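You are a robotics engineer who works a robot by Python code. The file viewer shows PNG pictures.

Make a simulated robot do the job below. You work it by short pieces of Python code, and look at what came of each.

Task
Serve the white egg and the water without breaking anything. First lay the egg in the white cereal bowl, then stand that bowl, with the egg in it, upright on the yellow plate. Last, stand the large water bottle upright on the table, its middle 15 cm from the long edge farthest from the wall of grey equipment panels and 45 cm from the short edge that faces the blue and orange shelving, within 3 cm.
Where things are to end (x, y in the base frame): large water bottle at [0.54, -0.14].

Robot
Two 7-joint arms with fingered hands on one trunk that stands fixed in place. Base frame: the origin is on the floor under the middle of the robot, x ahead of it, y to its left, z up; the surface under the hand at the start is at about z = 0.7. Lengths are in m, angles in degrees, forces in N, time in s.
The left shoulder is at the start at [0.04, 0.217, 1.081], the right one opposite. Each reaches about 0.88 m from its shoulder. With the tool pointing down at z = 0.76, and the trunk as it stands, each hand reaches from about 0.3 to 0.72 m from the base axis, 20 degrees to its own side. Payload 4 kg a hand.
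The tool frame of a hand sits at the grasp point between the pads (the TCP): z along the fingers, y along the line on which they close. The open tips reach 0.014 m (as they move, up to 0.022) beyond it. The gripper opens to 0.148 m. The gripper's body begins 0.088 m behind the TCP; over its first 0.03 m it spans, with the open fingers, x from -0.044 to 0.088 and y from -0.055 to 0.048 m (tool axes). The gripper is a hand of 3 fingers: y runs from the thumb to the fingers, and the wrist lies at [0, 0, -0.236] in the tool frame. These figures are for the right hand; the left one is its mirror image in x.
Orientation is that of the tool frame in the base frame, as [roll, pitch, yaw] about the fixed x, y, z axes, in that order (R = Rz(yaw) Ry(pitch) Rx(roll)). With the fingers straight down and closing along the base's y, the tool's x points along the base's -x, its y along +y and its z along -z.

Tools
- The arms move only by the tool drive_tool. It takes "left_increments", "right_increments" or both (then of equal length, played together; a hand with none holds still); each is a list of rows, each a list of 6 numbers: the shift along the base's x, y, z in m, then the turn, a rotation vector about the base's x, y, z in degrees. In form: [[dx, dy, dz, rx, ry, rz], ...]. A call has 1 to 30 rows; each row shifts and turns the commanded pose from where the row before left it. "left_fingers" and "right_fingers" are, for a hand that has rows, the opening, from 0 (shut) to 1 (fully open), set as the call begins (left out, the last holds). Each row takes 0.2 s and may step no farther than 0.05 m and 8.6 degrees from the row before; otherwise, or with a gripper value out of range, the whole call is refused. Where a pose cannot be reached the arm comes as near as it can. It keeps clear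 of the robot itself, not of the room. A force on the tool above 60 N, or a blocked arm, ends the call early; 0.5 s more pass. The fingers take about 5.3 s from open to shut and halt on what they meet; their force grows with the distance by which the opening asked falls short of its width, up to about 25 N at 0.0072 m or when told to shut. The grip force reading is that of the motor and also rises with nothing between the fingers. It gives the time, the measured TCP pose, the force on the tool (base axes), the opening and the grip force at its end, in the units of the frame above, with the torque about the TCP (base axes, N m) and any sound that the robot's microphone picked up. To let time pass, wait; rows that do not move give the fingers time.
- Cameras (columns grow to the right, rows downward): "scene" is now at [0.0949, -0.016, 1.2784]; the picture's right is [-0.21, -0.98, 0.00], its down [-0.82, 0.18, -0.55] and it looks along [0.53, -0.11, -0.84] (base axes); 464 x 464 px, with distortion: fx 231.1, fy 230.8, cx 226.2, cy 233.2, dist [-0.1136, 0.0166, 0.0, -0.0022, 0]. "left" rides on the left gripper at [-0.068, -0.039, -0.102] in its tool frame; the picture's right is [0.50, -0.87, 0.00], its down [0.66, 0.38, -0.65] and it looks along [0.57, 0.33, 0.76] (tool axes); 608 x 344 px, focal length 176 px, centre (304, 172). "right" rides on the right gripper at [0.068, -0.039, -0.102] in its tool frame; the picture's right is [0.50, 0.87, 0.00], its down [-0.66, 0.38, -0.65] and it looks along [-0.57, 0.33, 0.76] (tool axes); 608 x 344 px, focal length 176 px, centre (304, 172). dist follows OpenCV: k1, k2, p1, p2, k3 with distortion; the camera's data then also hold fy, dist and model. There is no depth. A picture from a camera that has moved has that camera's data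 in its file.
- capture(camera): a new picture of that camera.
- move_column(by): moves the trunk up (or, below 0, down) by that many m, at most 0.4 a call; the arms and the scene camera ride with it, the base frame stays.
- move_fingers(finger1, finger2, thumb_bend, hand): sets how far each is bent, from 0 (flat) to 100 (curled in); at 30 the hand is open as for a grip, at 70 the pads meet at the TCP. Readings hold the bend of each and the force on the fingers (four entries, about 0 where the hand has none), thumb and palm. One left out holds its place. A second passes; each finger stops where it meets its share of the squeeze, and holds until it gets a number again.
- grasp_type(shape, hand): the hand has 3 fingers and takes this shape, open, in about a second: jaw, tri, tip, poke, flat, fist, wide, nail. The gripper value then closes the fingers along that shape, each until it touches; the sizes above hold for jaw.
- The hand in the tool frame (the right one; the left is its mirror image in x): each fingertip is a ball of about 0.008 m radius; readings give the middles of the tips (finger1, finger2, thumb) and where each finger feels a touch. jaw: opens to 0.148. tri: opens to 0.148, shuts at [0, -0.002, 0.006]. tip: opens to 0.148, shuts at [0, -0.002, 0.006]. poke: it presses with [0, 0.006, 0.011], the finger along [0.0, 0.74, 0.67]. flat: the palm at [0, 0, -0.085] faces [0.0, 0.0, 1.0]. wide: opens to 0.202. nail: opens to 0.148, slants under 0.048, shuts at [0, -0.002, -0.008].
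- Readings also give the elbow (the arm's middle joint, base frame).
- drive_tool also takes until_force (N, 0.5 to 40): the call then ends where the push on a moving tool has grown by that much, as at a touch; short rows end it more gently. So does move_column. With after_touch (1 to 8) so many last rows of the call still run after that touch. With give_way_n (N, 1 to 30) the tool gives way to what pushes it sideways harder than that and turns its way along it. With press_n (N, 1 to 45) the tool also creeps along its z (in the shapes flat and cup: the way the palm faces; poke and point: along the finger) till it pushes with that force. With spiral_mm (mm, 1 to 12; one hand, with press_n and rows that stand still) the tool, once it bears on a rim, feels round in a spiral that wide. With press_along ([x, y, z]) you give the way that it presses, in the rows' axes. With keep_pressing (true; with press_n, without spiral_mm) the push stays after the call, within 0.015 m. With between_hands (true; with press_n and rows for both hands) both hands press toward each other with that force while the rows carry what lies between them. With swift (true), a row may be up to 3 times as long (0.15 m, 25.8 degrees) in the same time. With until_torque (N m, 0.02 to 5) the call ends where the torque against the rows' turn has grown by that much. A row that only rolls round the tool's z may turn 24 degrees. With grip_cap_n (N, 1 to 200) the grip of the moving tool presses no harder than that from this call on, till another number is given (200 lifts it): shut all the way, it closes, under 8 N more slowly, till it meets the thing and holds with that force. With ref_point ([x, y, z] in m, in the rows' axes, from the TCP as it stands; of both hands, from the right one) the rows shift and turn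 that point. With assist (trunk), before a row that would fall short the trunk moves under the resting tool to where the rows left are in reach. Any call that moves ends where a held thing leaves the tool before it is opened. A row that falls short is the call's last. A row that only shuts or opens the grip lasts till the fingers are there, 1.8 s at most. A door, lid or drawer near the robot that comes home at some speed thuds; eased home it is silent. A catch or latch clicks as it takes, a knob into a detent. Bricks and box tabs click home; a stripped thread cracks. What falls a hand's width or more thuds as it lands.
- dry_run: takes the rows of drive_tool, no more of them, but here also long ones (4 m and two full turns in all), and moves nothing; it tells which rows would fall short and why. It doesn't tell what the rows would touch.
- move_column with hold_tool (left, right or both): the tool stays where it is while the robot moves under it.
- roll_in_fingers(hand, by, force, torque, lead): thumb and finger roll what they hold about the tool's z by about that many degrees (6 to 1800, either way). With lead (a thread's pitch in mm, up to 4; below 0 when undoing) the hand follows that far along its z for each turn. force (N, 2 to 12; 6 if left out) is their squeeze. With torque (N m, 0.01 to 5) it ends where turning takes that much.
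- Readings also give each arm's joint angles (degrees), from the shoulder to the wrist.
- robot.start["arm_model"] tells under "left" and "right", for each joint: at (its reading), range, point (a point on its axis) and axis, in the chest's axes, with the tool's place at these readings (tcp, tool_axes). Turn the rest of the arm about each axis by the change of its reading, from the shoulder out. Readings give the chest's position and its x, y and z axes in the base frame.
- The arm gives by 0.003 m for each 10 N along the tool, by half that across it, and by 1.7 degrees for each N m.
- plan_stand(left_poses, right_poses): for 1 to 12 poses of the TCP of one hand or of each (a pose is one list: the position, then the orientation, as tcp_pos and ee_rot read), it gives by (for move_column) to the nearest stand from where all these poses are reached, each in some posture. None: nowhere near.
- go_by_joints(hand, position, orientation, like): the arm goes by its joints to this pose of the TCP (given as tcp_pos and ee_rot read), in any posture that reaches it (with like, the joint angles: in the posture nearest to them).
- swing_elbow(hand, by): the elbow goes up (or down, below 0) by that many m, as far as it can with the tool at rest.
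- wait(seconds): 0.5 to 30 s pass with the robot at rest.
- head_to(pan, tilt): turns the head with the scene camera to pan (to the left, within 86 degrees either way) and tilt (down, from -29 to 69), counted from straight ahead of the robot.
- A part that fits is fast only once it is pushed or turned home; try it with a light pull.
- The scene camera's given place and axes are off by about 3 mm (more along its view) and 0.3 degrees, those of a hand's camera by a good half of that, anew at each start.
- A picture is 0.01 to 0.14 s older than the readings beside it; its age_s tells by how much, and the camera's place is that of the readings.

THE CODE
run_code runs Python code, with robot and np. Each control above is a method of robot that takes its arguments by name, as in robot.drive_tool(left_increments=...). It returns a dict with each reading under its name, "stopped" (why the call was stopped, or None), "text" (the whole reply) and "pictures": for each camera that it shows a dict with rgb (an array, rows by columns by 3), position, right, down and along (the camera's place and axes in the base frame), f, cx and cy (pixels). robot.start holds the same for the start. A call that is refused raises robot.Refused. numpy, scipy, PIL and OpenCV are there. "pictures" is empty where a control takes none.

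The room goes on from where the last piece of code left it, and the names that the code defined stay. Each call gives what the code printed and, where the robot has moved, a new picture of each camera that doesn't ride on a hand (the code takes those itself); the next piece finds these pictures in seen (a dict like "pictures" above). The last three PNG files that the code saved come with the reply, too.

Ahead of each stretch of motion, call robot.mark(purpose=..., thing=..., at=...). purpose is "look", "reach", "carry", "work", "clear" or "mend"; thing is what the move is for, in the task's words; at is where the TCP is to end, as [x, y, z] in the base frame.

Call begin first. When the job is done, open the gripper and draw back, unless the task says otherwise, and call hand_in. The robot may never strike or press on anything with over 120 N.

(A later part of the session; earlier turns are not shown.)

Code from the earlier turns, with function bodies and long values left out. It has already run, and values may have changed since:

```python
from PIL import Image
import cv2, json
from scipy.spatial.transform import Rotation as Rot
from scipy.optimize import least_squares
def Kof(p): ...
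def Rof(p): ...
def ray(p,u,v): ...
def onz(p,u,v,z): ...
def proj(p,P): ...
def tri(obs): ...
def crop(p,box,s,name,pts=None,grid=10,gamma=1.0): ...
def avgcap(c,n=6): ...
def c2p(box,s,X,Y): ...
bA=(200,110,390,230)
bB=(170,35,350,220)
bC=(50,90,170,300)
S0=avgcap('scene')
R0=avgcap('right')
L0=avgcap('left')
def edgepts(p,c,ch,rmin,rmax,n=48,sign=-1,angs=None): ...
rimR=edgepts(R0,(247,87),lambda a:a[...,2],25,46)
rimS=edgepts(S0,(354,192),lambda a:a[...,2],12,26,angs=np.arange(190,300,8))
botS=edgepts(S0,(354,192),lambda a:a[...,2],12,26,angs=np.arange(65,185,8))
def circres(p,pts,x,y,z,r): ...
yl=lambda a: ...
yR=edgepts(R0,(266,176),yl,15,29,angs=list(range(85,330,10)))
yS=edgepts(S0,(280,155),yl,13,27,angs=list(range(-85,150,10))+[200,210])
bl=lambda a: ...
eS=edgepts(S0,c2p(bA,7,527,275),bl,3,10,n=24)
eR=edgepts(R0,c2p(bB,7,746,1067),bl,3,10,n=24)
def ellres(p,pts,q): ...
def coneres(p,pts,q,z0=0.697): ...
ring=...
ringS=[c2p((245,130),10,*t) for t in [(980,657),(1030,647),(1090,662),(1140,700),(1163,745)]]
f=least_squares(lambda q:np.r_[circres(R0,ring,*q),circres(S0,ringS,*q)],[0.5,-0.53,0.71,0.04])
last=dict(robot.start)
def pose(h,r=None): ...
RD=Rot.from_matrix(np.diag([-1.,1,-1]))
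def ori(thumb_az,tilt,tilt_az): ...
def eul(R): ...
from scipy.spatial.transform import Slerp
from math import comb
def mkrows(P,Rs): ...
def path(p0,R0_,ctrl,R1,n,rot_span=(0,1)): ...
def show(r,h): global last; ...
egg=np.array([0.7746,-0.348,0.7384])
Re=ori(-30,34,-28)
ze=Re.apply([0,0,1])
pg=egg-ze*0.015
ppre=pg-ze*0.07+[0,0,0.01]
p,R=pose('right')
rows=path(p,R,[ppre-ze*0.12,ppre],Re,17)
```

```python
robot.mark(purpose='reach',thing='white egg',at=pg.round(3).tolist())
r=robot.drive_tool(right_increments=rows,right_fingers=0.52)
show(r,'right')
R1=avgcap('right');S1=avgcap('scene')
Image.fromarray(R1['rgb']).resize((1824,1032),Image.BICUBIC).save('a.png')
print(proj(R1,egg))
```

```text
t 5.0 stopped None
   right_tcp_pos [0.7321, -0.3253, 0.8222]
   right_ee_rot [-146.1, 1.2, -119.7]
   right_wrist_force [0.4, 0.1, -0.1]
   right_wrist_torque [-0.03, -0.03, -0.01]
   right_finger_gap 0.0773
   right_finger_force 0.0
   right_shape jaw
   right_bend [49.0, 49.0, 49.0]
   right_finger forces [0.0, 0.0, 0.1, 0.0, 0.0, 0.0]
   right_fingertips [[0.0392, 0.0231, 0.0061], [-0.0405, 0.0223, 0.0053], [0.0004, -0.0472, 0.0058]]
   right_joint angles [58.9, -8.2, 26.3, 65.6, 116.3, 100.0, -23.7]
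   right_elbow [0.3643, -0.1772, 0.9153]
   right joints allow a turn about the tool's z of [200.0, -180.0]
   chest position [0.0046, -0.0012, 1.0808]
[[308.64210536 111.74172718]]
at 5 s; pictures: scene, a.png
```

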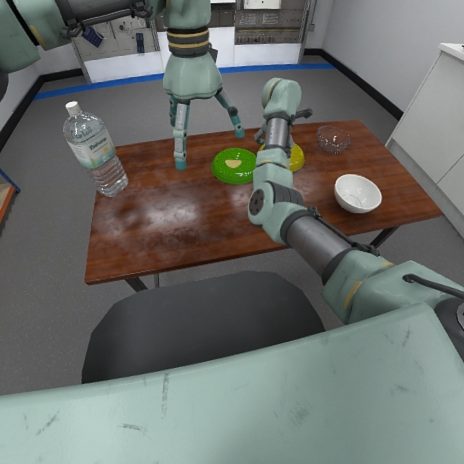

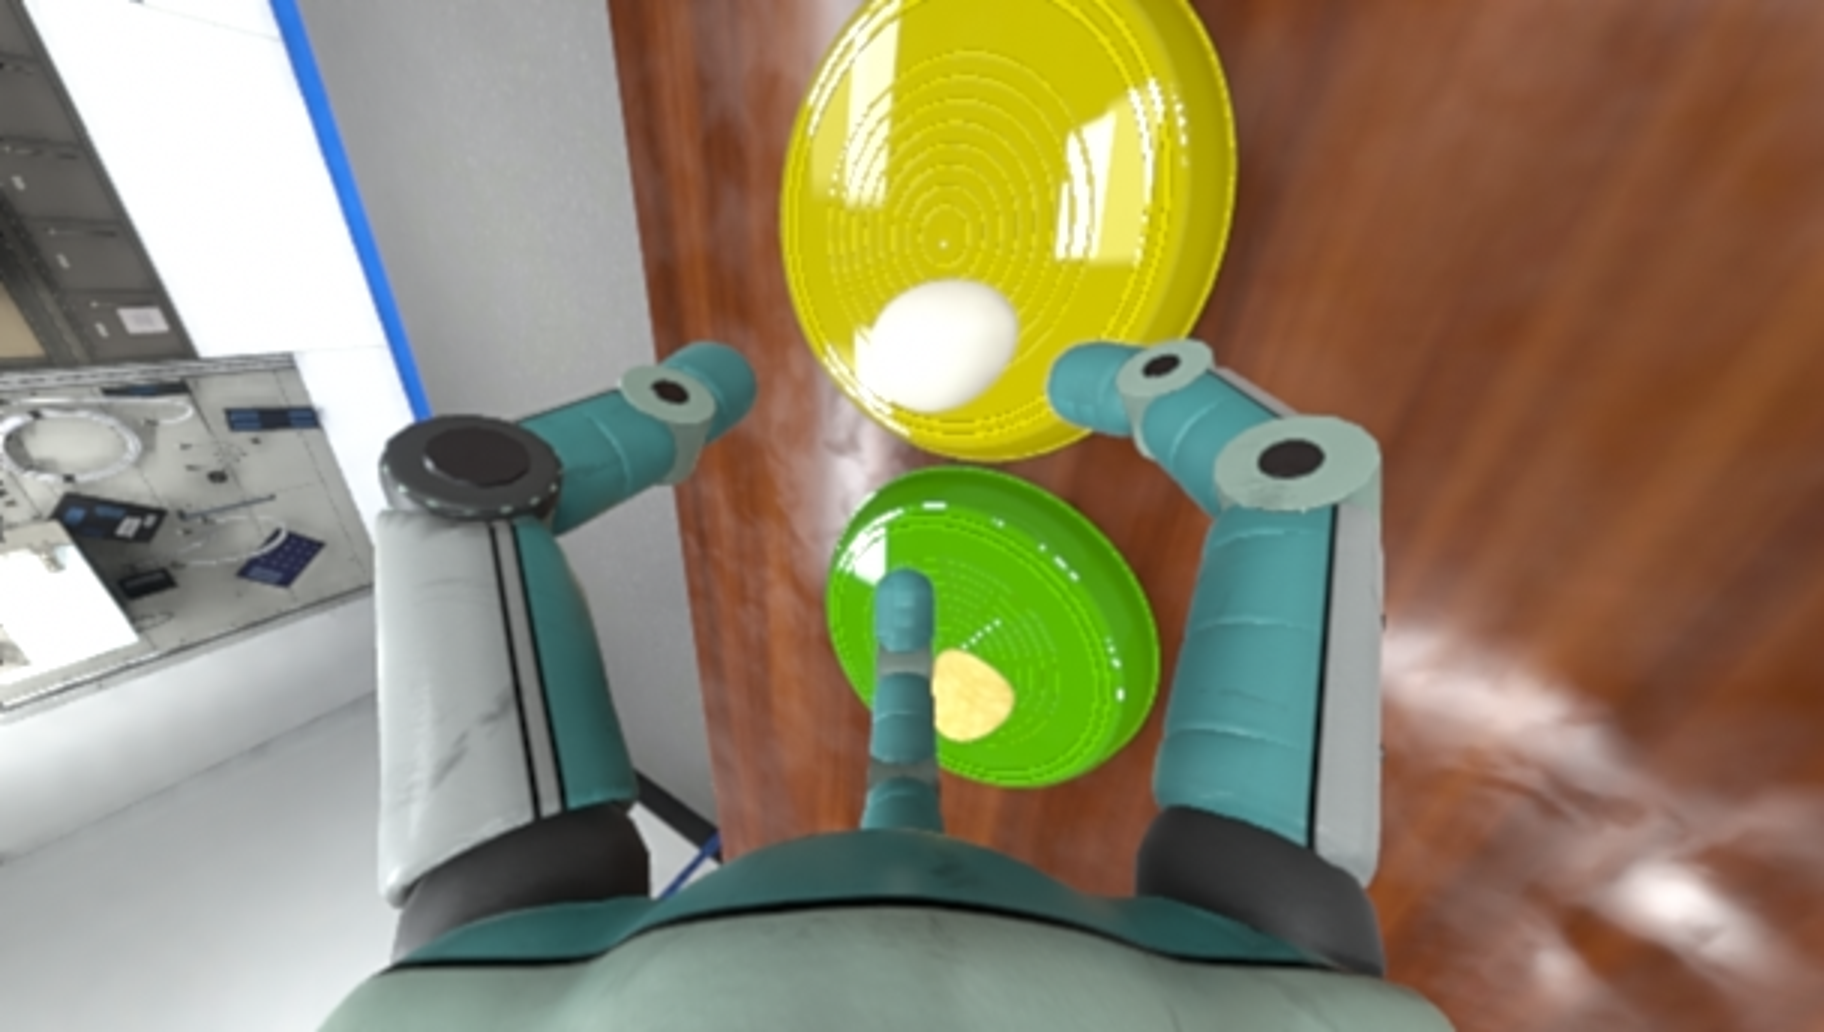

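```python
e1=edgepts(R1,(312,114),bl,16,31,angs=list(range(-150,130,10)))
f=least_squares(lambda q:np.r_[np.array(ellres(S0,eS,q[:6]+[0,0,0,q[6],q[6],0]))*0.4,np.array(ellres(R0,eR,q[:6]+[0,0,0,q[7],q[7],0]))*0.4,ellres(R1,e1,q)],[0.774,-0.349,0.737,0.029,0.022,0.6,0,0],loss='soft_l1');print('egg',f.x.round(4),np.degrees(f.x[5]),np.std(f.fun))
eg=f.x
y1=edgepts(R1,(335,62),yl,60,100,angs=list(range(-40,45,6))+[80,90])
for z in [0.695,0.70]:
    f=least_squares(lambda q:circres(R1,y1,q[0],q[1],z,q[2]),[0.75,-0.37,0.08],loss='soft_l1');print(z,f.x.round(4),np.std(f.fun).round(2))
for z in [0.71,0.715,0.72]: print('centre',onz(R1,945/3-.5,238/3-.5,z))
# table far edge
for z in [0.69,0.695,0.70]:
    print(z,onz(R1,608/3-.5,0,z),onz(R1,700/3-.5,680/3-.5,z),onz(S1,300,123.8,z),onz(R0,*c2p(bB,7,500,1195),z))
crop(R1,(250,0,430,165),7,'a.png',pts=np.r_[e1,y1],gamma=2)
crop(S1,(320,160,400,225),14,'b.png')
```

```text
egg [ 7.675e-01 -3.453e-01  7.435e-01  3.080e-02  2.250e-02  4.459e-01
 -2.400e-03 -5.000e-04] 25.545828086141903 0.8625931385632981
0.695 [ 0.7801 -0.3831  0.0959] 1.43
0.7 [ 0.7778 -0.3828  0.0938] 1.39
centre [ 0.78504967 -0.38301197  0.71      ]
centre [ 0.78251845 -0.38278043  0.715     ]
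centre [ 0.77998724 -0.38254888  0.72      ]
0.69 [ 1.00531355 -0.48555248  0.69      ] [ 1.00644511 -0.01763286  0.69      ] [ 0.99442954 -0.5604719   0.69      ] [ 1.0040124  -0.42102848  0.69      ]
0.695 [ 0.99833401 -0.48316991  0.695     ] [ 0.99944161 -0.02515545  0.695     ] [ 0.98679811 -0.55584486  0.695     ] [ 0.99714823 -0.42172529  0.695     ]
0.7 [ 0.99135447 -0.48078735  0.7       ] [ 0.99243812 -0.03267804  0.7       ] [ 0.97916669 -0.55121783  0.7       ] [ 0.99028406 -0.42242211  0.7       ]
at 5 s; pictures: a.png, b.png
```

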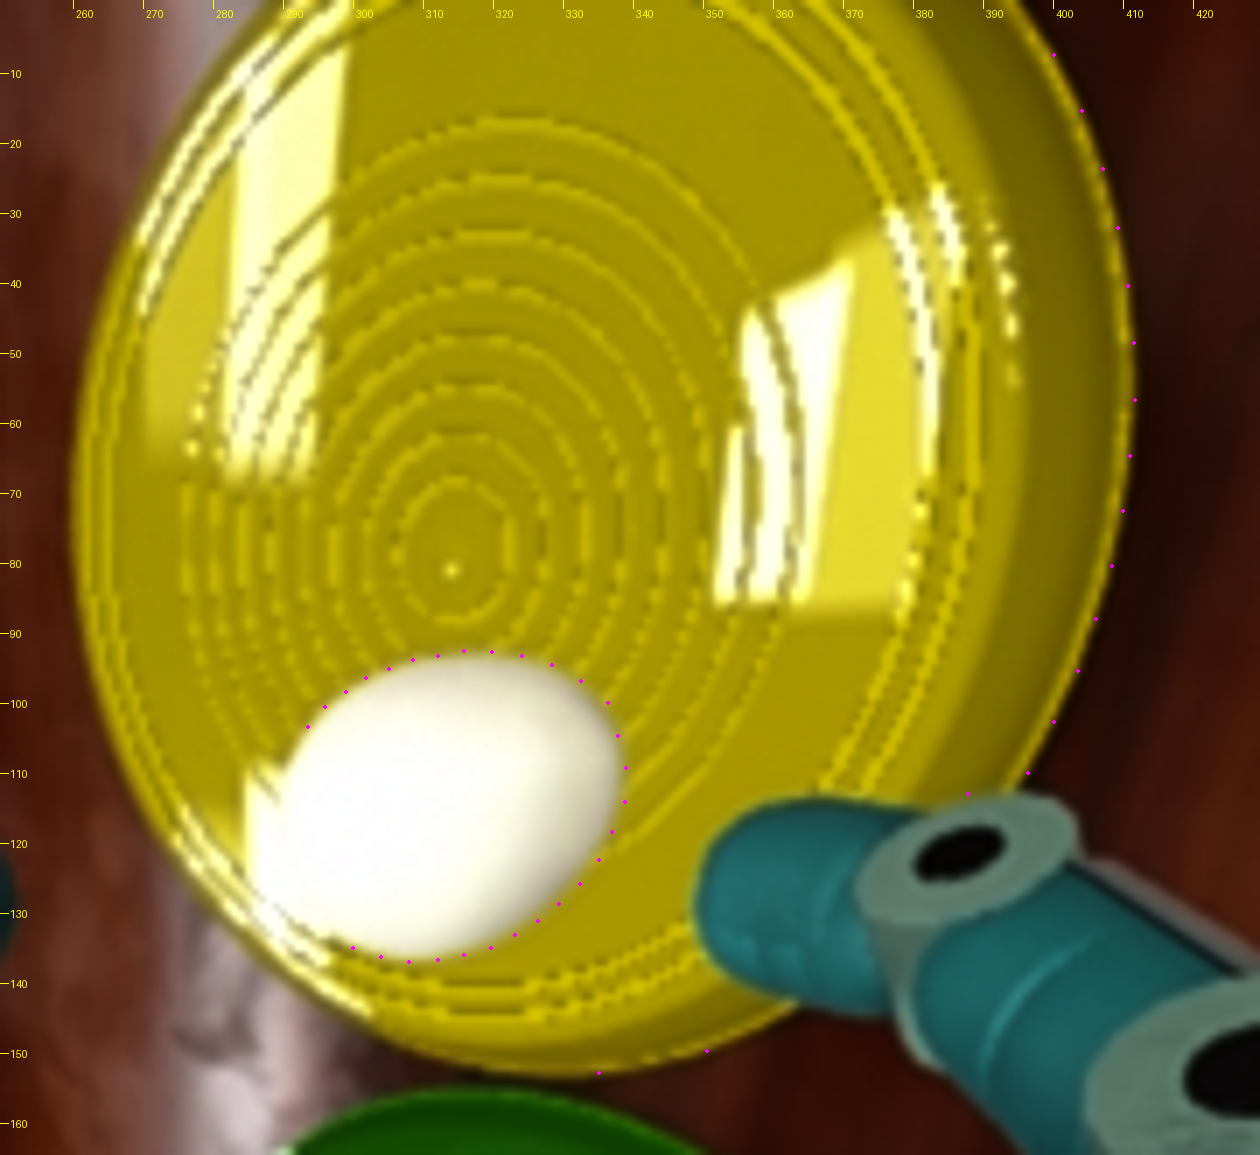

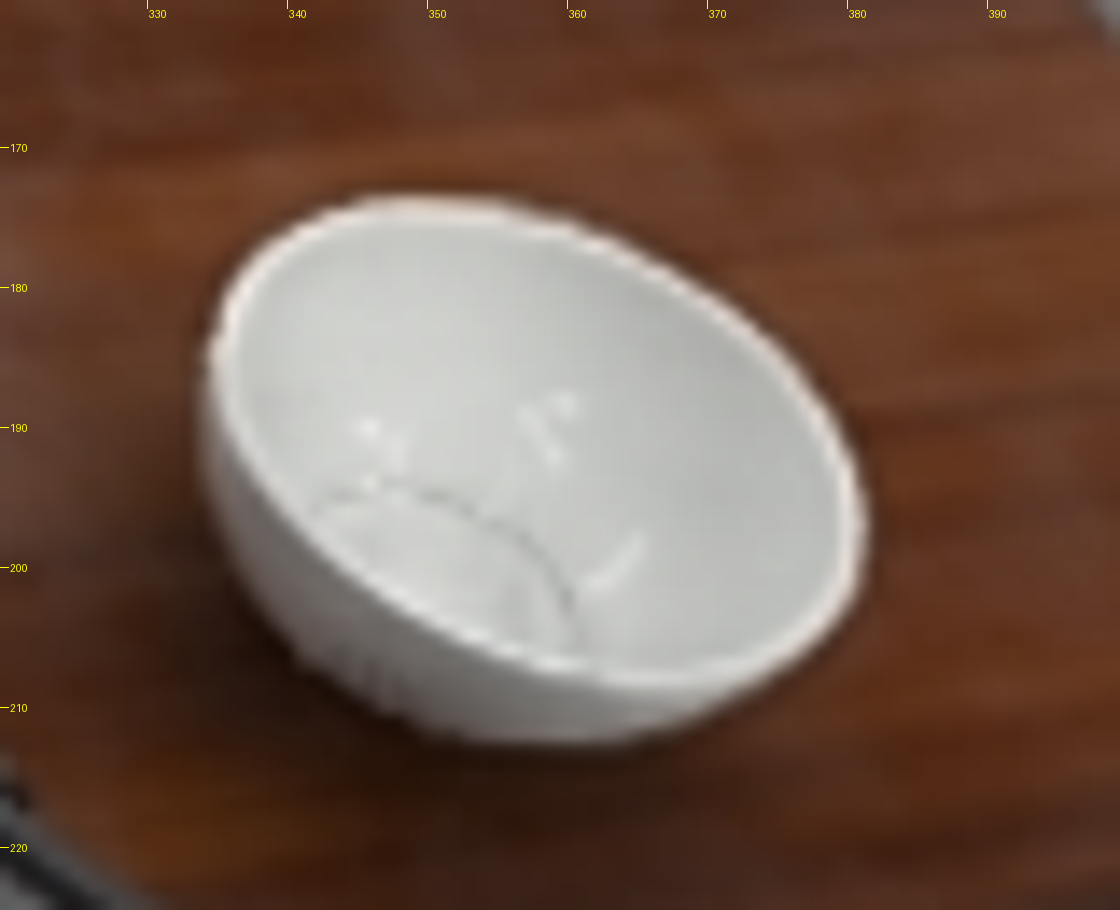

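```python
from scipy.ndimage import map_coordinates,gaussian_filter1d
def linepts(p,A,B,n=40,w=5):
    a=p['rgb'].astype(np.float32); g=(a[...,0]-a[...,2]); H,W=g.shape; out=[]
    A=np.array(A);B=np.array(B)
    for t in np.linspace(0.02,0.98,n):
        X=A+(B-A)*t
        d=X-p['position']
        if d@p['along']/np.linalg.norm(d)<0.45: continue
        uv=proj(p,[X,X+(B-A)*0.002]); T=uv[1]-uv[0];T/=np.linalg.norm(T);N=np.array([-T[1],T[0]])
        if not(w+1<uv[0,0]<W-w-2 and w+1<uv[0,1]<H-w-2): continue
        r=np.arange(-w,w,0.1);q=uv[0]+np.outer(r,N);s=map_coordinates(g,[q[:,1],q[:,0]],order=1)
        lo,hi=sorted([s[:10].mean(),s[-10:].mean()])
        if not(abs(lo)<7 and hi>35): continue
        i=np.argmin(abs(s-(lo+hi)/2)); out.append(q[i])
    return np.array(out).reshape(-1,2)
zt=0.698
E={'n':([0.39,0.315,zt],[0.39,-0.885,zt]),'f':([0.99,0.315,zt],[0.99,-0.885,zt]),'l':([0.39,0.315,zt],[0.99,0.315,zt]),'r':([0.39,-0.885,zt],[0.99,-0.885,zt])}
obsE=[]
for nm,p,es in [('S',S1,'flr'),('R',R0,'flr'),('R',R1,'f'),('L',L0,'nl')]:
    for e in es:
        pts=linepts(p,*E[e]); obsE.append((nm,p,e,pts)); print(nm,e,len(pts))
def tipcirc(p,r,h):
    P,R=pose(h,r);out=[]
    for t in r[h+'_fingertips']:
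        c=P+R.apply(t);d=c-p['position'];d/=np.linalg.norm(d);a=np.cross(d,[0,0,1.]);a/=np.linalg.norm(a);b=np.cross(d,a)
        out+= [c+0.008*(a*np.cos(k)+b*np.sin(k)) for k in np.linspace(0,6.28,24)]
    return proj(p,out)
crop(R1,(200,95,410,230),7,'a.png',pts=tipcirc(R1,last,'right'))
crop(R0,(140,70,460,240),5,'b.png',pts=tipcirc(R0,robot.start,'right'))
crop(S1,(70,100,460,300),4,'c.png',pts=np.concatenate([o[3] for o in obsE if o[0]=='S']),grid=20)
```

```text
S f 28
S l 15
S r 40
R f 28
R l 3
R r 30
R f 18
L n 22
L l 13
at 5 s; pictures: a.png, b.png, c.png
```

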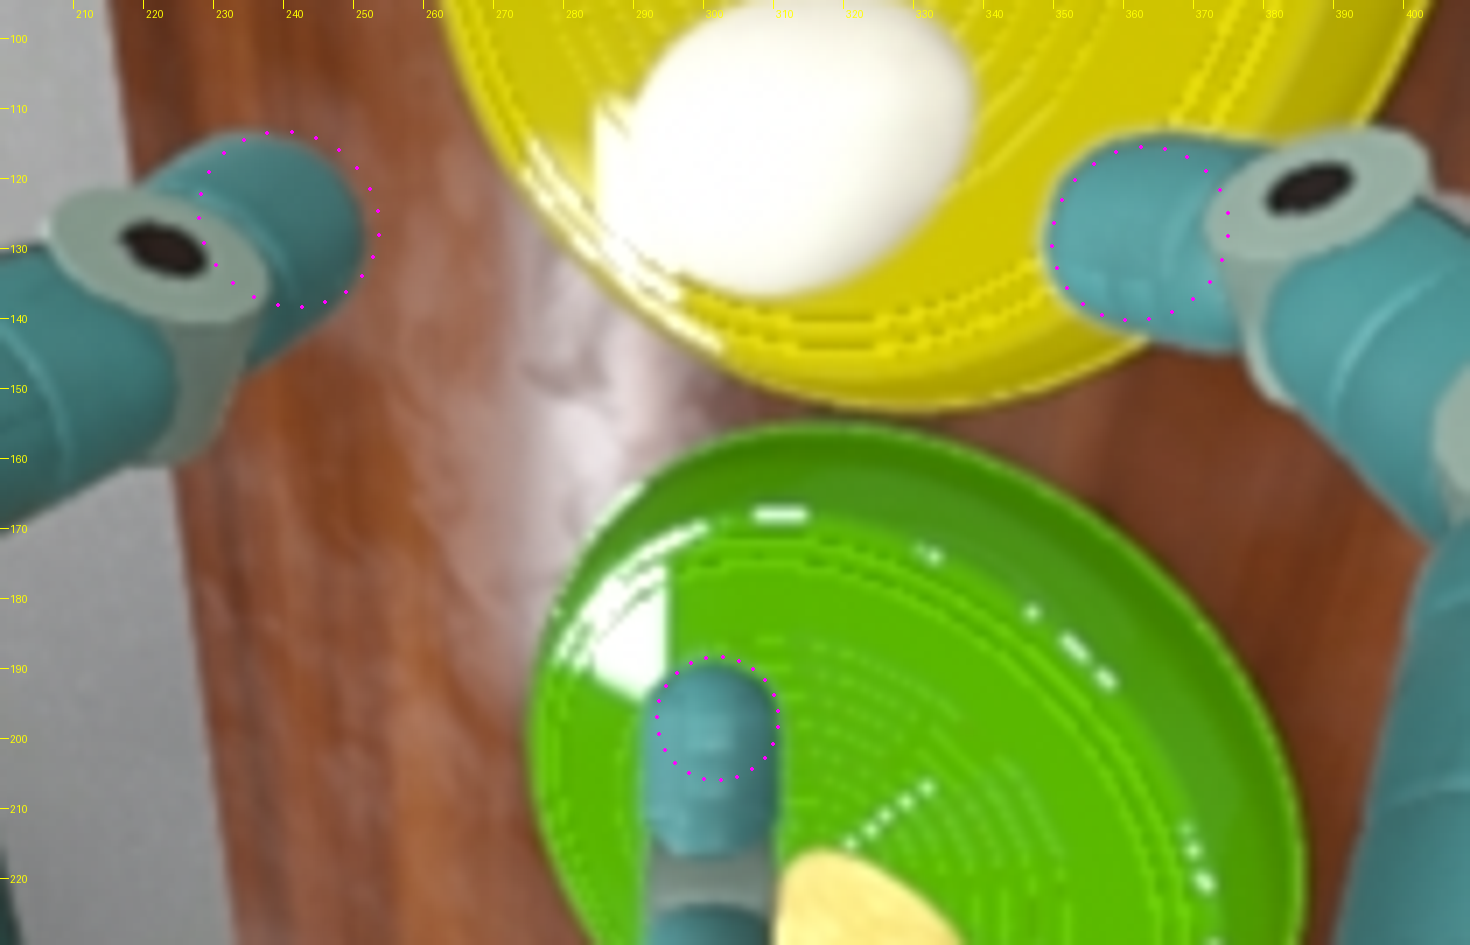

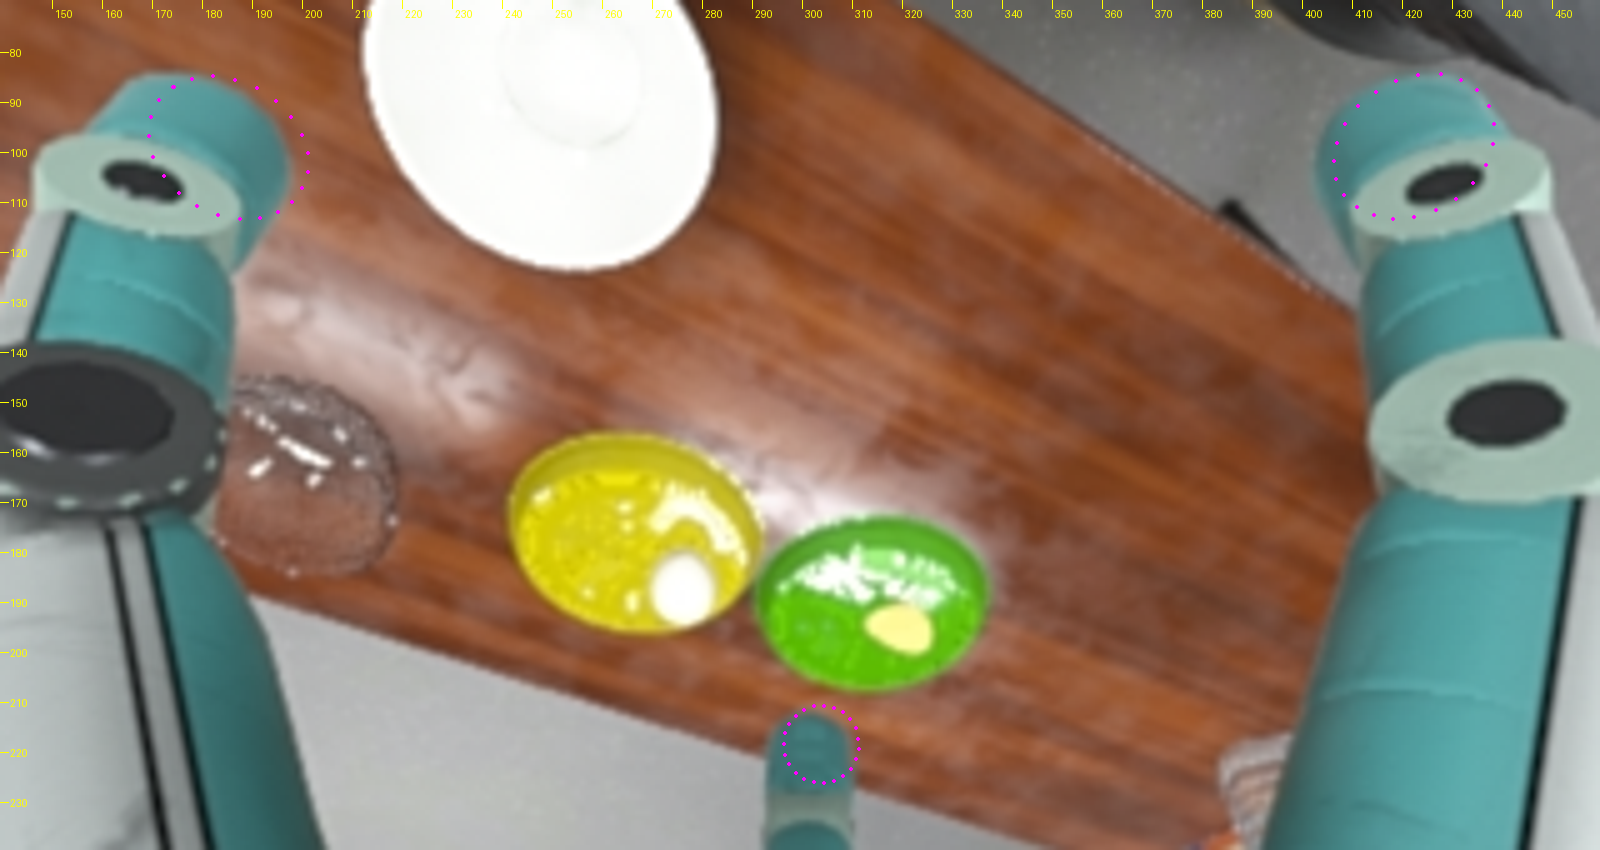

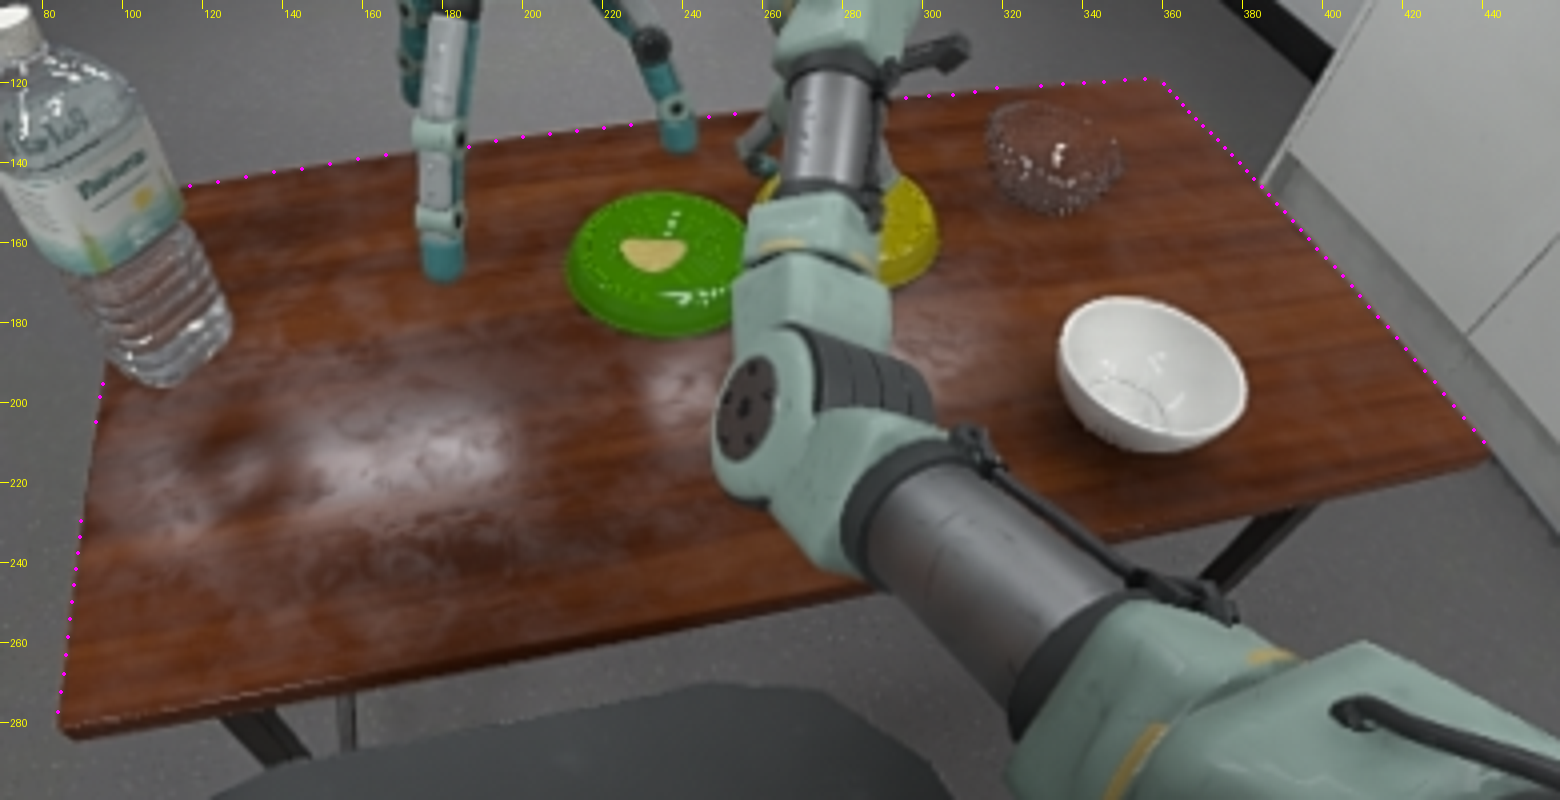

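```python
def adj(p,d):
    q=dict(p);M=Rof(p);U,_,Vt=np.linalg.svd(M);M=U@Vt
    q['position']=np.array(p['position'])+M@d[:3]*1e-3
    M=M@Rot.from_rotvec(d[3:6],degrees=True).as_matrix()
    q['right'],q['down'],q['along']=M.T
    if 'dist' not in p: q['cx']=p['cx']-0.5;q['cy']=p['cy']-0.5
    return q
rimS1=edgepts(S1,(357,191),bl,12,28,angs=np.arange(190,400,8))
def res(x):
    D={'S':x[0:6],'R':x[6:12],'L':x[12:18]}
    zt,xn,xf,yl_,yr,yaw=x[18:24]
    out=[x[0:3]/[3,3,5],x[3:6]/0.3,x[6:9]/1.8,x[9:12]/0.18,x[12:15]/1.8,x[15:18]/0.18,[(x[6]+x[10]*1.9-1.2)/0.5]]
    for nm,p,e,pts in obsE:
        q=adj(p,D[nm]);X=np.array([onz(q,u,v,zt) for u,v in pts[::2]])
        xx=X[:,0]+yaw*X[:,1];yy=X[:,1]-yaw*(X[:,0]-0.54)
        d={'n':xx-xn,'f':xx-xf,'l':yy-yl_,'r':yy-yr}[e]
        dist=np.linalg.norm(X-q['position'],axis=1)
        out.append(d/(0.002*dist**2/(q['position'][2]-zt)+0.001))
    out.append(np.array(circres(adj(R0,D['R']),rimR[::3],*x[24:28]))/1.5)
    out.append(np.array(circres(adj(S1,D['S']),np.r_[rimS1[::2],botS[2:12:2]],*x[24:28]))/2)
    eq=x[28:34]
    out.append(np.array(ellres(adj(S0,D['S']),eS[::2],eq+[0,0,0,x[34],x[34],0]))/2.5)
    out.append(np.array(ellres(adj(R0,D['R']),eR[::2],eq+[0,0,0,x[35],x[35],0]))/2)
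    out.append(np.array(ellres(adj(R1,D['R']),e1[::2],eq))/1)
    return np.concatenate(out)
x0=np.r_[np.zeros(18),0.698,0.39,0.99,0.315,-0.885,0,0.5,-0.537,0.758,0.078,eg]
f=least_squares(res,x0,loss='soft_l1',x_scale=np.r_[np.ones(18),np.ones(18)*1e-3]);X=f.x
np.set_printoptions(suppress=True,precision=4)
print('S',X[:6],'R',X[6:12],'L',X[12:18]);print('table',X[18:24]);print('bowl',X[24:28]);print('egg',X[28:36],np.std(f.fun))
DS,DR,DL=X[:6],X[6:12],X[12:18]
f=least_squares(lambda q:circres(adj(R1,DR),y1[:13].tolist()+y1[-2:].tolist(),q[0],q[1],X[18]+0.001,q[2]),[0.75,-0.37,0.08],loss='soft_l1');print('plate',f.x)
for z in [0.71,0.715,0.72,0.725]: print('centre',onz(adj(R1,DR),314.3,78.5,z))
f=least_squares(lambda q:np.r_[circres(adj(R0,DR),ring,*q),circres(adj(S0,DS),ringS,*q)],[0.5,-0.53,0.71,0.04]);print('bowl floor',f.x.round(4),np.std(f.fun))
```

```text
S [ 1.5204 -2.7167  2.2906  0.1041  0.2338 -0.0095] R [ 0.7877 -0.9676 -0.178  -0.1462  0.226  -0.0542] L [ 0.0832 -0.1005  0.0428 -0.0183  0.0024  0.034 ]
table [ 0.7058  0.3917  0.9789  0.3102 -0.878  -0.0009]
bowl [ 0.4948 -0.5318  0.7711  0.0755]
egg [ 0.7611 -0.3465  0.7525  0.0296  0.0212  0.4676 -0.0014  0.0001] 0.30180739261936984
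plate [ 0.7724 -0.3823  0.0906]
centre [ 0.783  -0.3833  0.71  ]
centre [ 0.7805 -0.3831  0.715 ]
centre [ 0.778  -0.3828  0.72  ]
centre [ 0.7755 -0.3826  0.725 ]
bowl floor [ 0.4949 -0.5329  0.7131  0.0349] 0.4997863020068253
at 5 s; pictures: none, as the robot has not moved
```

```python
egg=np.array([0.765,-0.346,0.746]); pg=egg-ze*0.006
p,R=pose('right'); pm=pg-ze*0.016+[0,0,0.014]
robot.mark(purpose='reach',thing='white egg',at=pg.round(3).tolist())
r=robot.drive_tool(right_increments=path(p,R,[pm],Re,5)); show(r,'right'); r2=r
R2=avgcap('right')
crop(R2,(180,10,450,230),5,'a.png',pts=proj(adj(R2,DR),[[0.7675,-0.3453,0.7435],[0.7611,-0.3465,0.7525]]),gamma=2)
```

```text
max step 0.0159 0.04
t 6.4 stopped None
   right_tcp_pos [0.7536, -0.3401, 0.7757]
   right_ee_rot [-145.7, 1.4, -119.8]
   right_wrist_force [0.5, -0.7, -0.3]
   right_wrist_torque [-0.01, 0.01, -0.01]
   right_finger_gap 0.0773
   right_finger_force 0.1
   right_shape jaw
   right_bend [49.0, 49.0, 49.0]
   right_finger forces [0.0, 0.0, 0.1, 0.0, 0.0, 0.1]
   right_fingertips [[0.0392, 0.0231, 0.0061], [-0.0405, 0.0223, 0.0053], [0.0004, -0.0472, 0.0058]]
   right_joint angles [59.9, -5.2, 28.5, 52.7, 122.1, 85.9, -14.5]
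   right_elbow [0.3719, -0.1974, 0.9189]
   right joints allow a turn about the tool's z of [190.0, -180.0]
   chest position [0.0053, -0.0005, 1.0804]
at 6 s; pictures: scene, a.png
```

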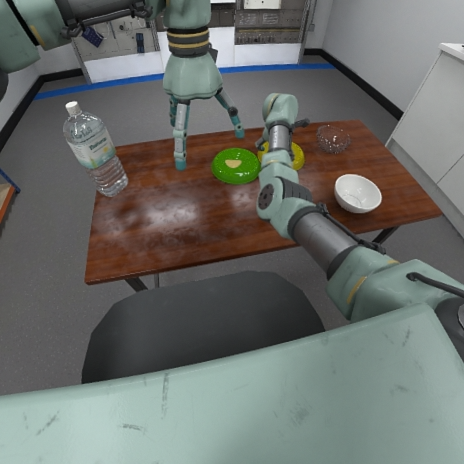

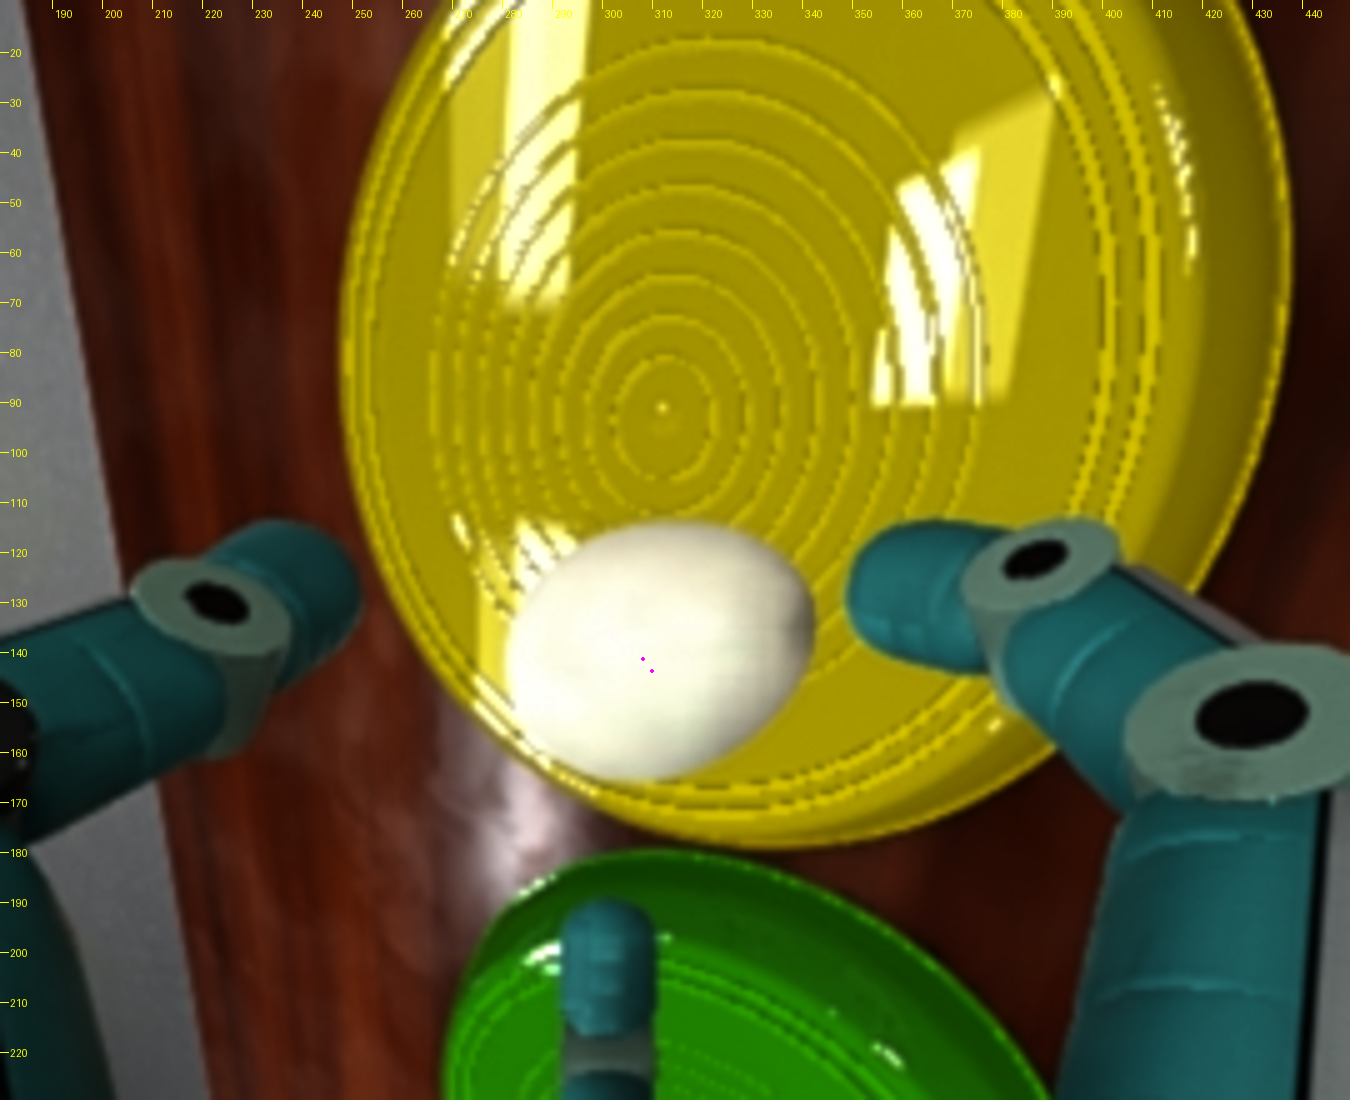

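```python
from scipy.ndimage import gaussian_filter
def rect(p,z,c,h=0.085,st=0.0005,ch=0):
    xs=np.arange(-h,h,st);XX,YY=np.meshgrid(c[0]+xs,c[1]+xs)
    uv=proj(p,np.c_[XX.ravel(),YY.ravel(),np.full(XX.size,z)])
    return [map_coordinates(p['rgb'][...,k].astype(np.float32),[uv[:,1],uv[:,0]],order=3,cval=0).reshape(XX.shape) for k in range(3)],XX,YY
for z in np.arange(0.700,0.741,0.004):
    ims=[]
    for p in (R1,R2):
        (a,g,b),XX,YY=rect(adj(p,DR),z,(0.778,-0.383))
        m=gaussian_filter(((b<50)&(a>150)&(np.hypot(XX-0.778,YY+0.383)<0.085)).astype(float),3)>0.97
        ims.append((np.clip(a-gaussian_filter(a,4),-8,8)*m).astype(np.float32))
    cc=cv2.matchTemplate(ims[0],ims[1][12:-12,12:-12],cv2.TM_CCORR_NORMED);i=np.unravel_index(cc.argmax(),cc.shape)
    print(round(z,3),cc.max().round(3),(np.array(i)-12)*0.5)
e2=edgepts(R2,(310,139),bl,20,37,angs=list(range(-110,110,10)))
f=least_squares(lambda q:np.r_[ellres(adj(R1,DR),e1[4:],q),ellres(adj(R2,DR),e2,q)],eg[:6],loss='soft_l1');print(f.x,np.std(f.fun))
for p,r_ in((R2,r2),(R0,robot.start)):
    P,R=pose('right',r_);print(R.inv().apply(p['position']-P),R.inv().apply(p['along']),R.inv().apply(p['right']))
```

```text
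0.7 0.199 [ 0.5 -2. ]
0.704 0.207 [ 0.5 -1.5]
0.708 0.225 [ 0.5 -1. ]
0.712 0.264 [ 0.5 -1. ]
0.716 0.333 [ 0.5 -1.5]
0.72 0.451 [ 0.5 -1.5]
0.724 0.529 [ 1.  -1.5]
0.728 0.504 [ 1.  -1.5]
0.732 0.375 [ 1.  -1.5]
0.736 0.236 [ 1. -1.]
0.74 0.186 [4. 0.]
[ 0.7695 -0.3438  0.7354  0.032   0.0234  0.4685] 0.41271251232601713
[ 0.0662 -0.04   -0.1018] [-0.5649  0.3294  0.7566] [ 0.5016  0.865  -0.0021]
[ 0.0676 -0.0378 -0.1028] [-0.5668  0.3238  0.7576] [0.4986 0.8669 0.0025]
at 6 s; pictures: none, as the robot has not moved
```

```python
f=least_squares(lambda q:ellres(adj(R2,DR),np.r_[e2,[c2p((180,10),5,505,665),c2p((180,10),5,520,603)]],np.r_[q[:2],0.745,q[2:]]),[0.765,-0.346,0.03,0.022,0.47]);print(f.x)
egg=np.r_[f.x[:2],0.745]; pg=egg-ze*0.006
p,R=pose('right')
r=robot.drive_tool(right_increments=path(p,Re,[pg+[0,0,0.012],pg],Re,6),until_force=1.5); show(r,'right'); r3=r
R3=avgcap('right')
crop(R3,(180,60,450,260),5,'a.png',pts=proj(adj(R3,DR),[egg]),gamma=2)
P,R=pose('right');print(pg,P+R.apply(r['right_fingertips']))
```

```text
[ 0.7652 -0.3465  0.0297  0.022   0.504 ]
max step 0.007 0.0
t 8.4 stopped stopped in row 6 (right hand): the force on the tool changed by as much as was asked; the commanded pose now lies on the row's line, as far along as the tool got
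   right_tcp_pos [0.7624, -0.3436, 0.7546]
   right_ee_rot [-145.7, 1.4, -119.8]
   right_wrist_force [-0.3, -0.8, 0.5]
   right_wrist_torque [-0.01, 0.04, 0.02]
   right_finger_gap 0.0771
   right_finger_force 0.0
   right_shape jaw
   right_bend [49.0, 49.0, 49.0]
   right_finger forces [0.4, 0.1, 0.0, 0.0, 0.0, 0.0]
   right_fingertips [[0.0392, 0.0231, 0.0061], [-0.0405, 0.0223, 0.0053], [0.0004, -0.0472, 0.0058]]
   right_touch [[0.0381, 0.0276, 0.0141], None, None]
   right_joint angles [60.9, -3.6, 29.6, 45.4, 123.9, 79.1, -9.9]
   right_elbow [0.3738, -0.2092, 0.9262]
   right joints allow a turn about the tool's z of [180.0, -180.0]
   chest position [0.0055, -0.0006, 1.0804]
   stopped in row 6 (right hand) the force on the tool changed by as much as was asked; the commanded pose now lies on the row's line, as far along as the tool got
[ 0.7622 -0.345   0.75  ] [[ 0.7296 -0.3694  0.7356]
 [ 0.7693 -0.3004  0.7386]
 [ 0.7986 -0.3654  0.7764]]
at 8 s; pictures: scene, a.png
```

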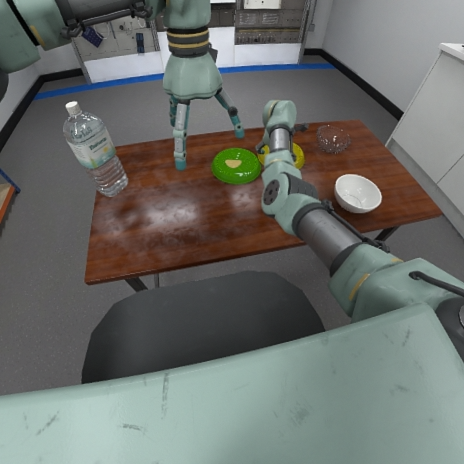

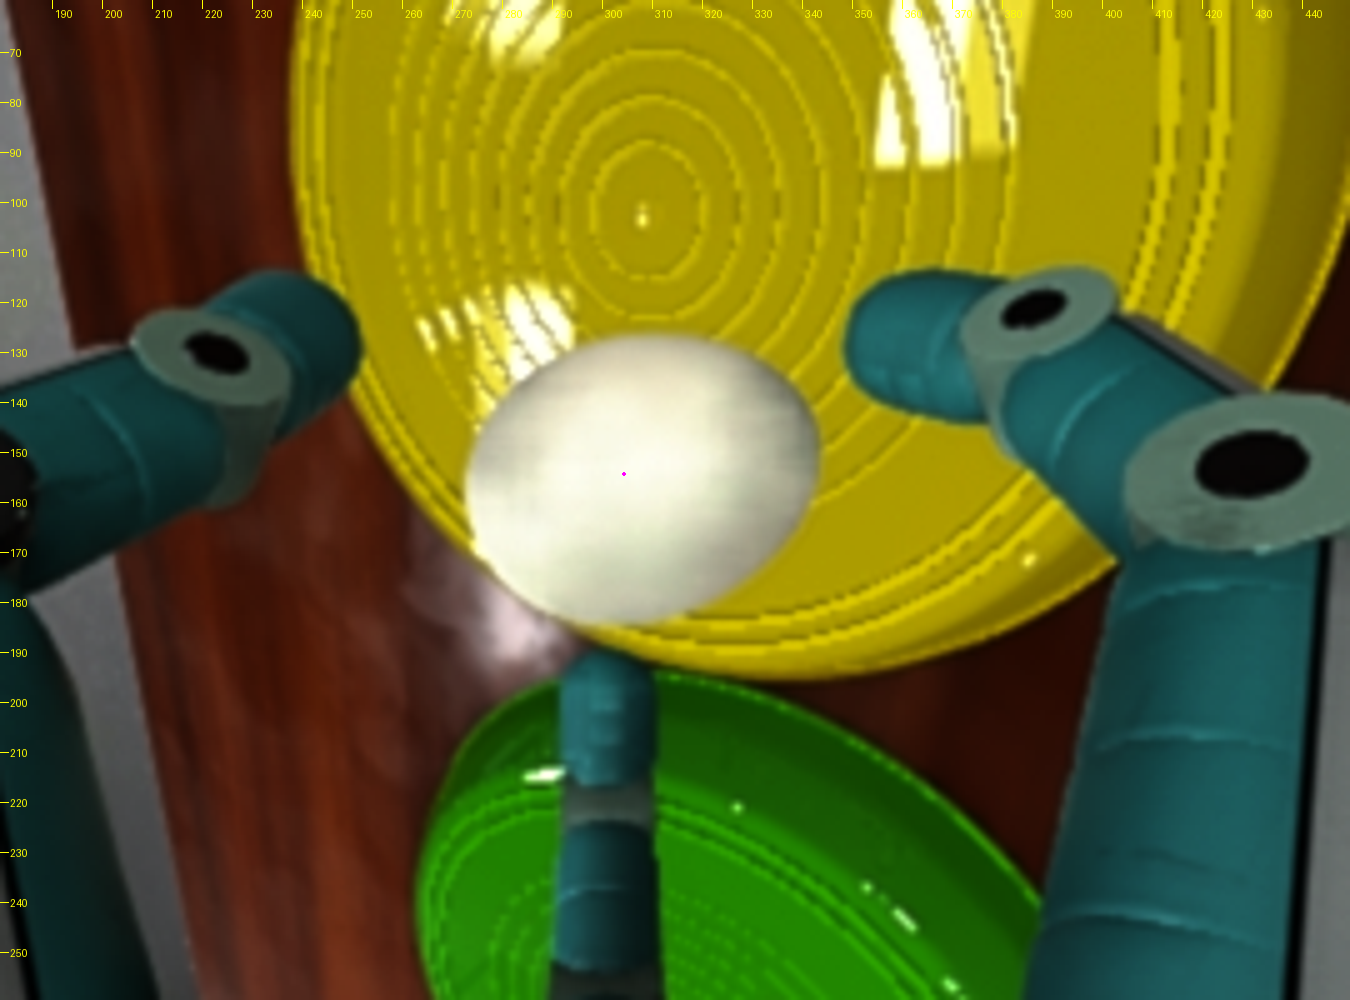

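```python
Z=[0]*6
r=robot.drive_tool(right_increments=[Z]*5,right_fingers=0.0,grip_cap_n=5); show(r,'right')
R4=avgcap('right',3)
crop(R4,(180,60,450,260),4,'a.png',gamma=2)
```

```text
t 11.0 stopped None
   right_tcp_pos [0.7622, -0.3432, 0.7548]
   right_ee_rot [-145.7, 1.4, -119.8]
   right_wrist_force [0.4, 0.6, -0.1]
   right_mean force [-0.04, -0.01, 0.26]
   right_wrist_torque [0.02, 0.03, 0.03]
   right_finger_gap 0.0425
   right_finger_force 5.1
   right_shape jaw
   right_bend [58.0, 58.0, 59.0]
   right_finger forces [4.4, 4.1, 0.1, 0.1, 3.6, 0.0]
   right_fingertips [[0.0258, 0.0153, 0.0061], [-0.0253, 0.0139, 0.0062], [0.0, -0.0285, 0.0056]]
   right_touch [[0.0213, 0.012, 0.0061], [-0.0205, 0.011, 0.0082], [-0.0005, -0.0234, 0.0082]]
   right_joint angles [60.8, -3.6, 29.6, 45.6, 124.0, 79.1, -10.0]
   right_elbow [0.3738, -0.2092, 0.9262]
   right joints allow a turn about the tool's z of [180.0, -180.0]
   chest position [0.0053, -0.0005, 1.0804]
at 11 s; pictures: scene, a.png
```

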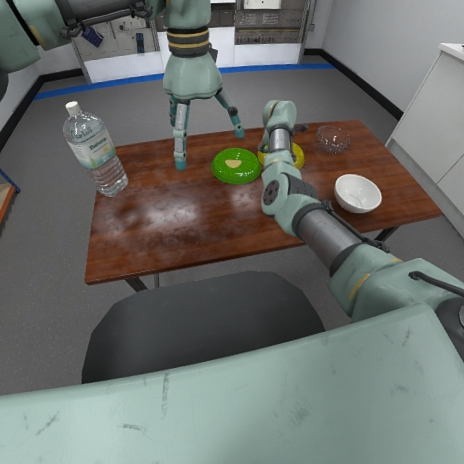

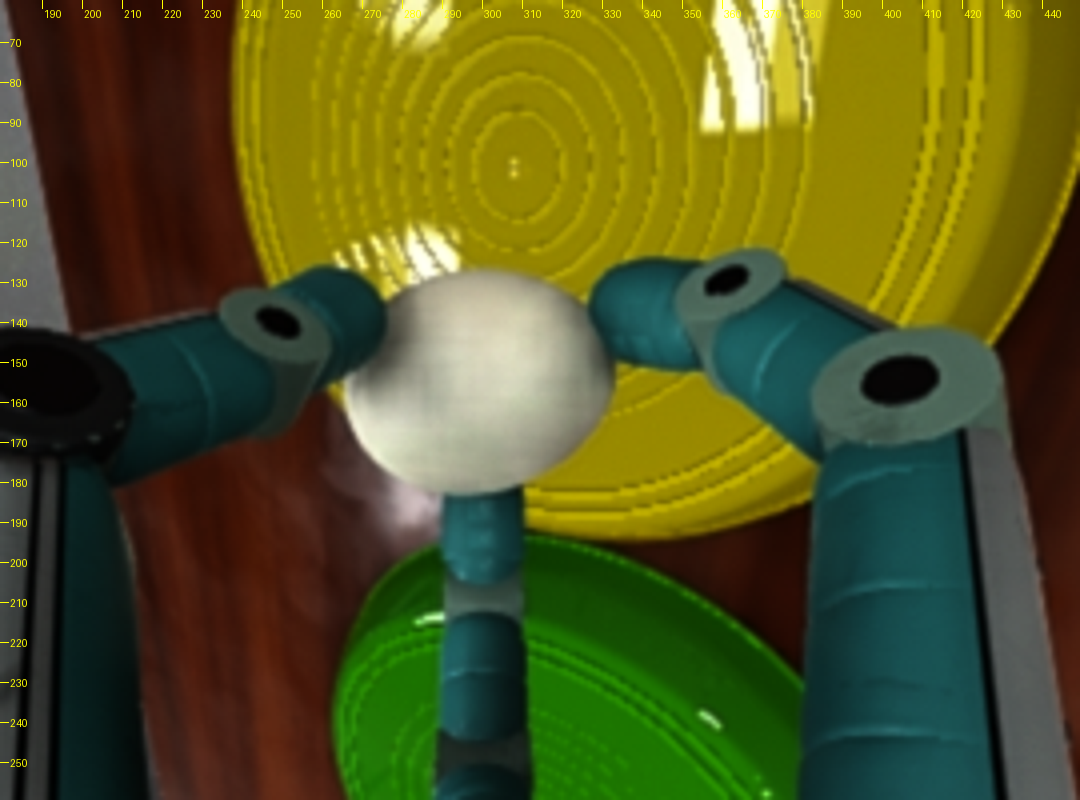

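```python
camT=dict(position=np.array([0.068,-0.039,-0.102]),right=np.array([0.5,0.866,0]),down=np.array([-0.655,0.378,-0.654]),along=np.array([-0.566,0.327,0.757]),f=175.9,cx=304.,cy=172.)
cT=adj(camT,DR)
er=np.array([0.866,0.5,0]); en=np.array([0.5,-0.866,0])
def onfinger(u,v,off):
    d=ray(cT,u,v);o=cT['position'];X=o+d*(off-o@en)/(d@en);return np.array([X@er,X[2]])
for off in (0.008,0.0095):
    print('off',off)
    for nm,uv in [('PIP58',(404.5,154.5)),('PIP58 edge',(429.5,154)),('DIP58',(361.5,129.5)),('DIP58 edge',(376,128)),('PIP49',(429.8,152.3)),('DIP49',(386.4,121.2)),('PIP30',(440.7,152.3)),('DIP30',(428.3,106.5)),('MCP58~',(415,310))]:
        print('  ',nm,onfinger(*uv,off))
zb=0.70
for z in (0.76,0.765,0.77):
    for p_,pts in((adj(R0,DR),rimR),(adj(S1,DS),np.r_[rimS1,botS[2:12]]),(R0,rimR)):
        f=least_squares(lambda q:circres(p_,pts,q[0],q[1],z,q[2]),[0.5,-0.53,0.08]);print(z,f.x)
print('plate centre',onz(adj(R3,DR),309,102.5,0.7264),onz(adj(R2,DR),312,94,0.7264),onz(adj(R1,DR),314.3,78.5,0.7264))
```

```text
off 0.008
   PIP58 [ 0.0564 -0.0395]
   PIP58 edge [ 0.0639 -0.0444]
   DIP58 [ 0.0459 -0.0067]
   DIP58 edge [ 0.0529 -0.0117]
   PIP49 [ 0.0644 -0.0435]
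   DIP49 [ 0.0592 -0.0098]
   PIP30 [ 0.0672 -0.0456]
   DIP30 [ 0.0785 -0.0136]
   MCP58~ [ 0.0374 -0.0913]
off 0.0095
   PIP58 [ 0.0561 -0.0411]
   PIP58 edge [ 0.0633 -0.0458]
   DIP58 [ 0.0457 -0.0091]
   DIP58 edge [ 0.0526 -0.0139]
   PIP49 [ 0.0638 -0.045 ]
   DIP49 [ 0.0588 -0.0121]
   PIP30 [ 0.0665 -0.047 ]
   DIP30 [ 0.0776 -0.0158]
   MCP58~ [ 0.0375 -0.0916]
0.76 [ 0.4993 -0.5329  0.0777]
0.76 [ 0.5033 -0.5433  0.0772]
0.76 [ 0.4996 -0.5366  0.0776]
0.765 [ 0.4973 -0.5324  0.0768]
0.765 [ 0.4994 -0.5382  0.0764]
0.765 [ 0.4976 -0.536   0.0766]
0.77 [ 0.4953 -0.5319  0.0758]
0.77 [ 0.4955 -0.5331  0.0757]
0.77 [ 0.4956 -0.5355  0.0757]
plate centre [ 0.7745 -0.3825  0.7264] [ 0.7764 -0.3835  0.7264] [ 0.7748 -0.3826  0.7264]
at 11 s; pictures: none, as the robot has not moved
```

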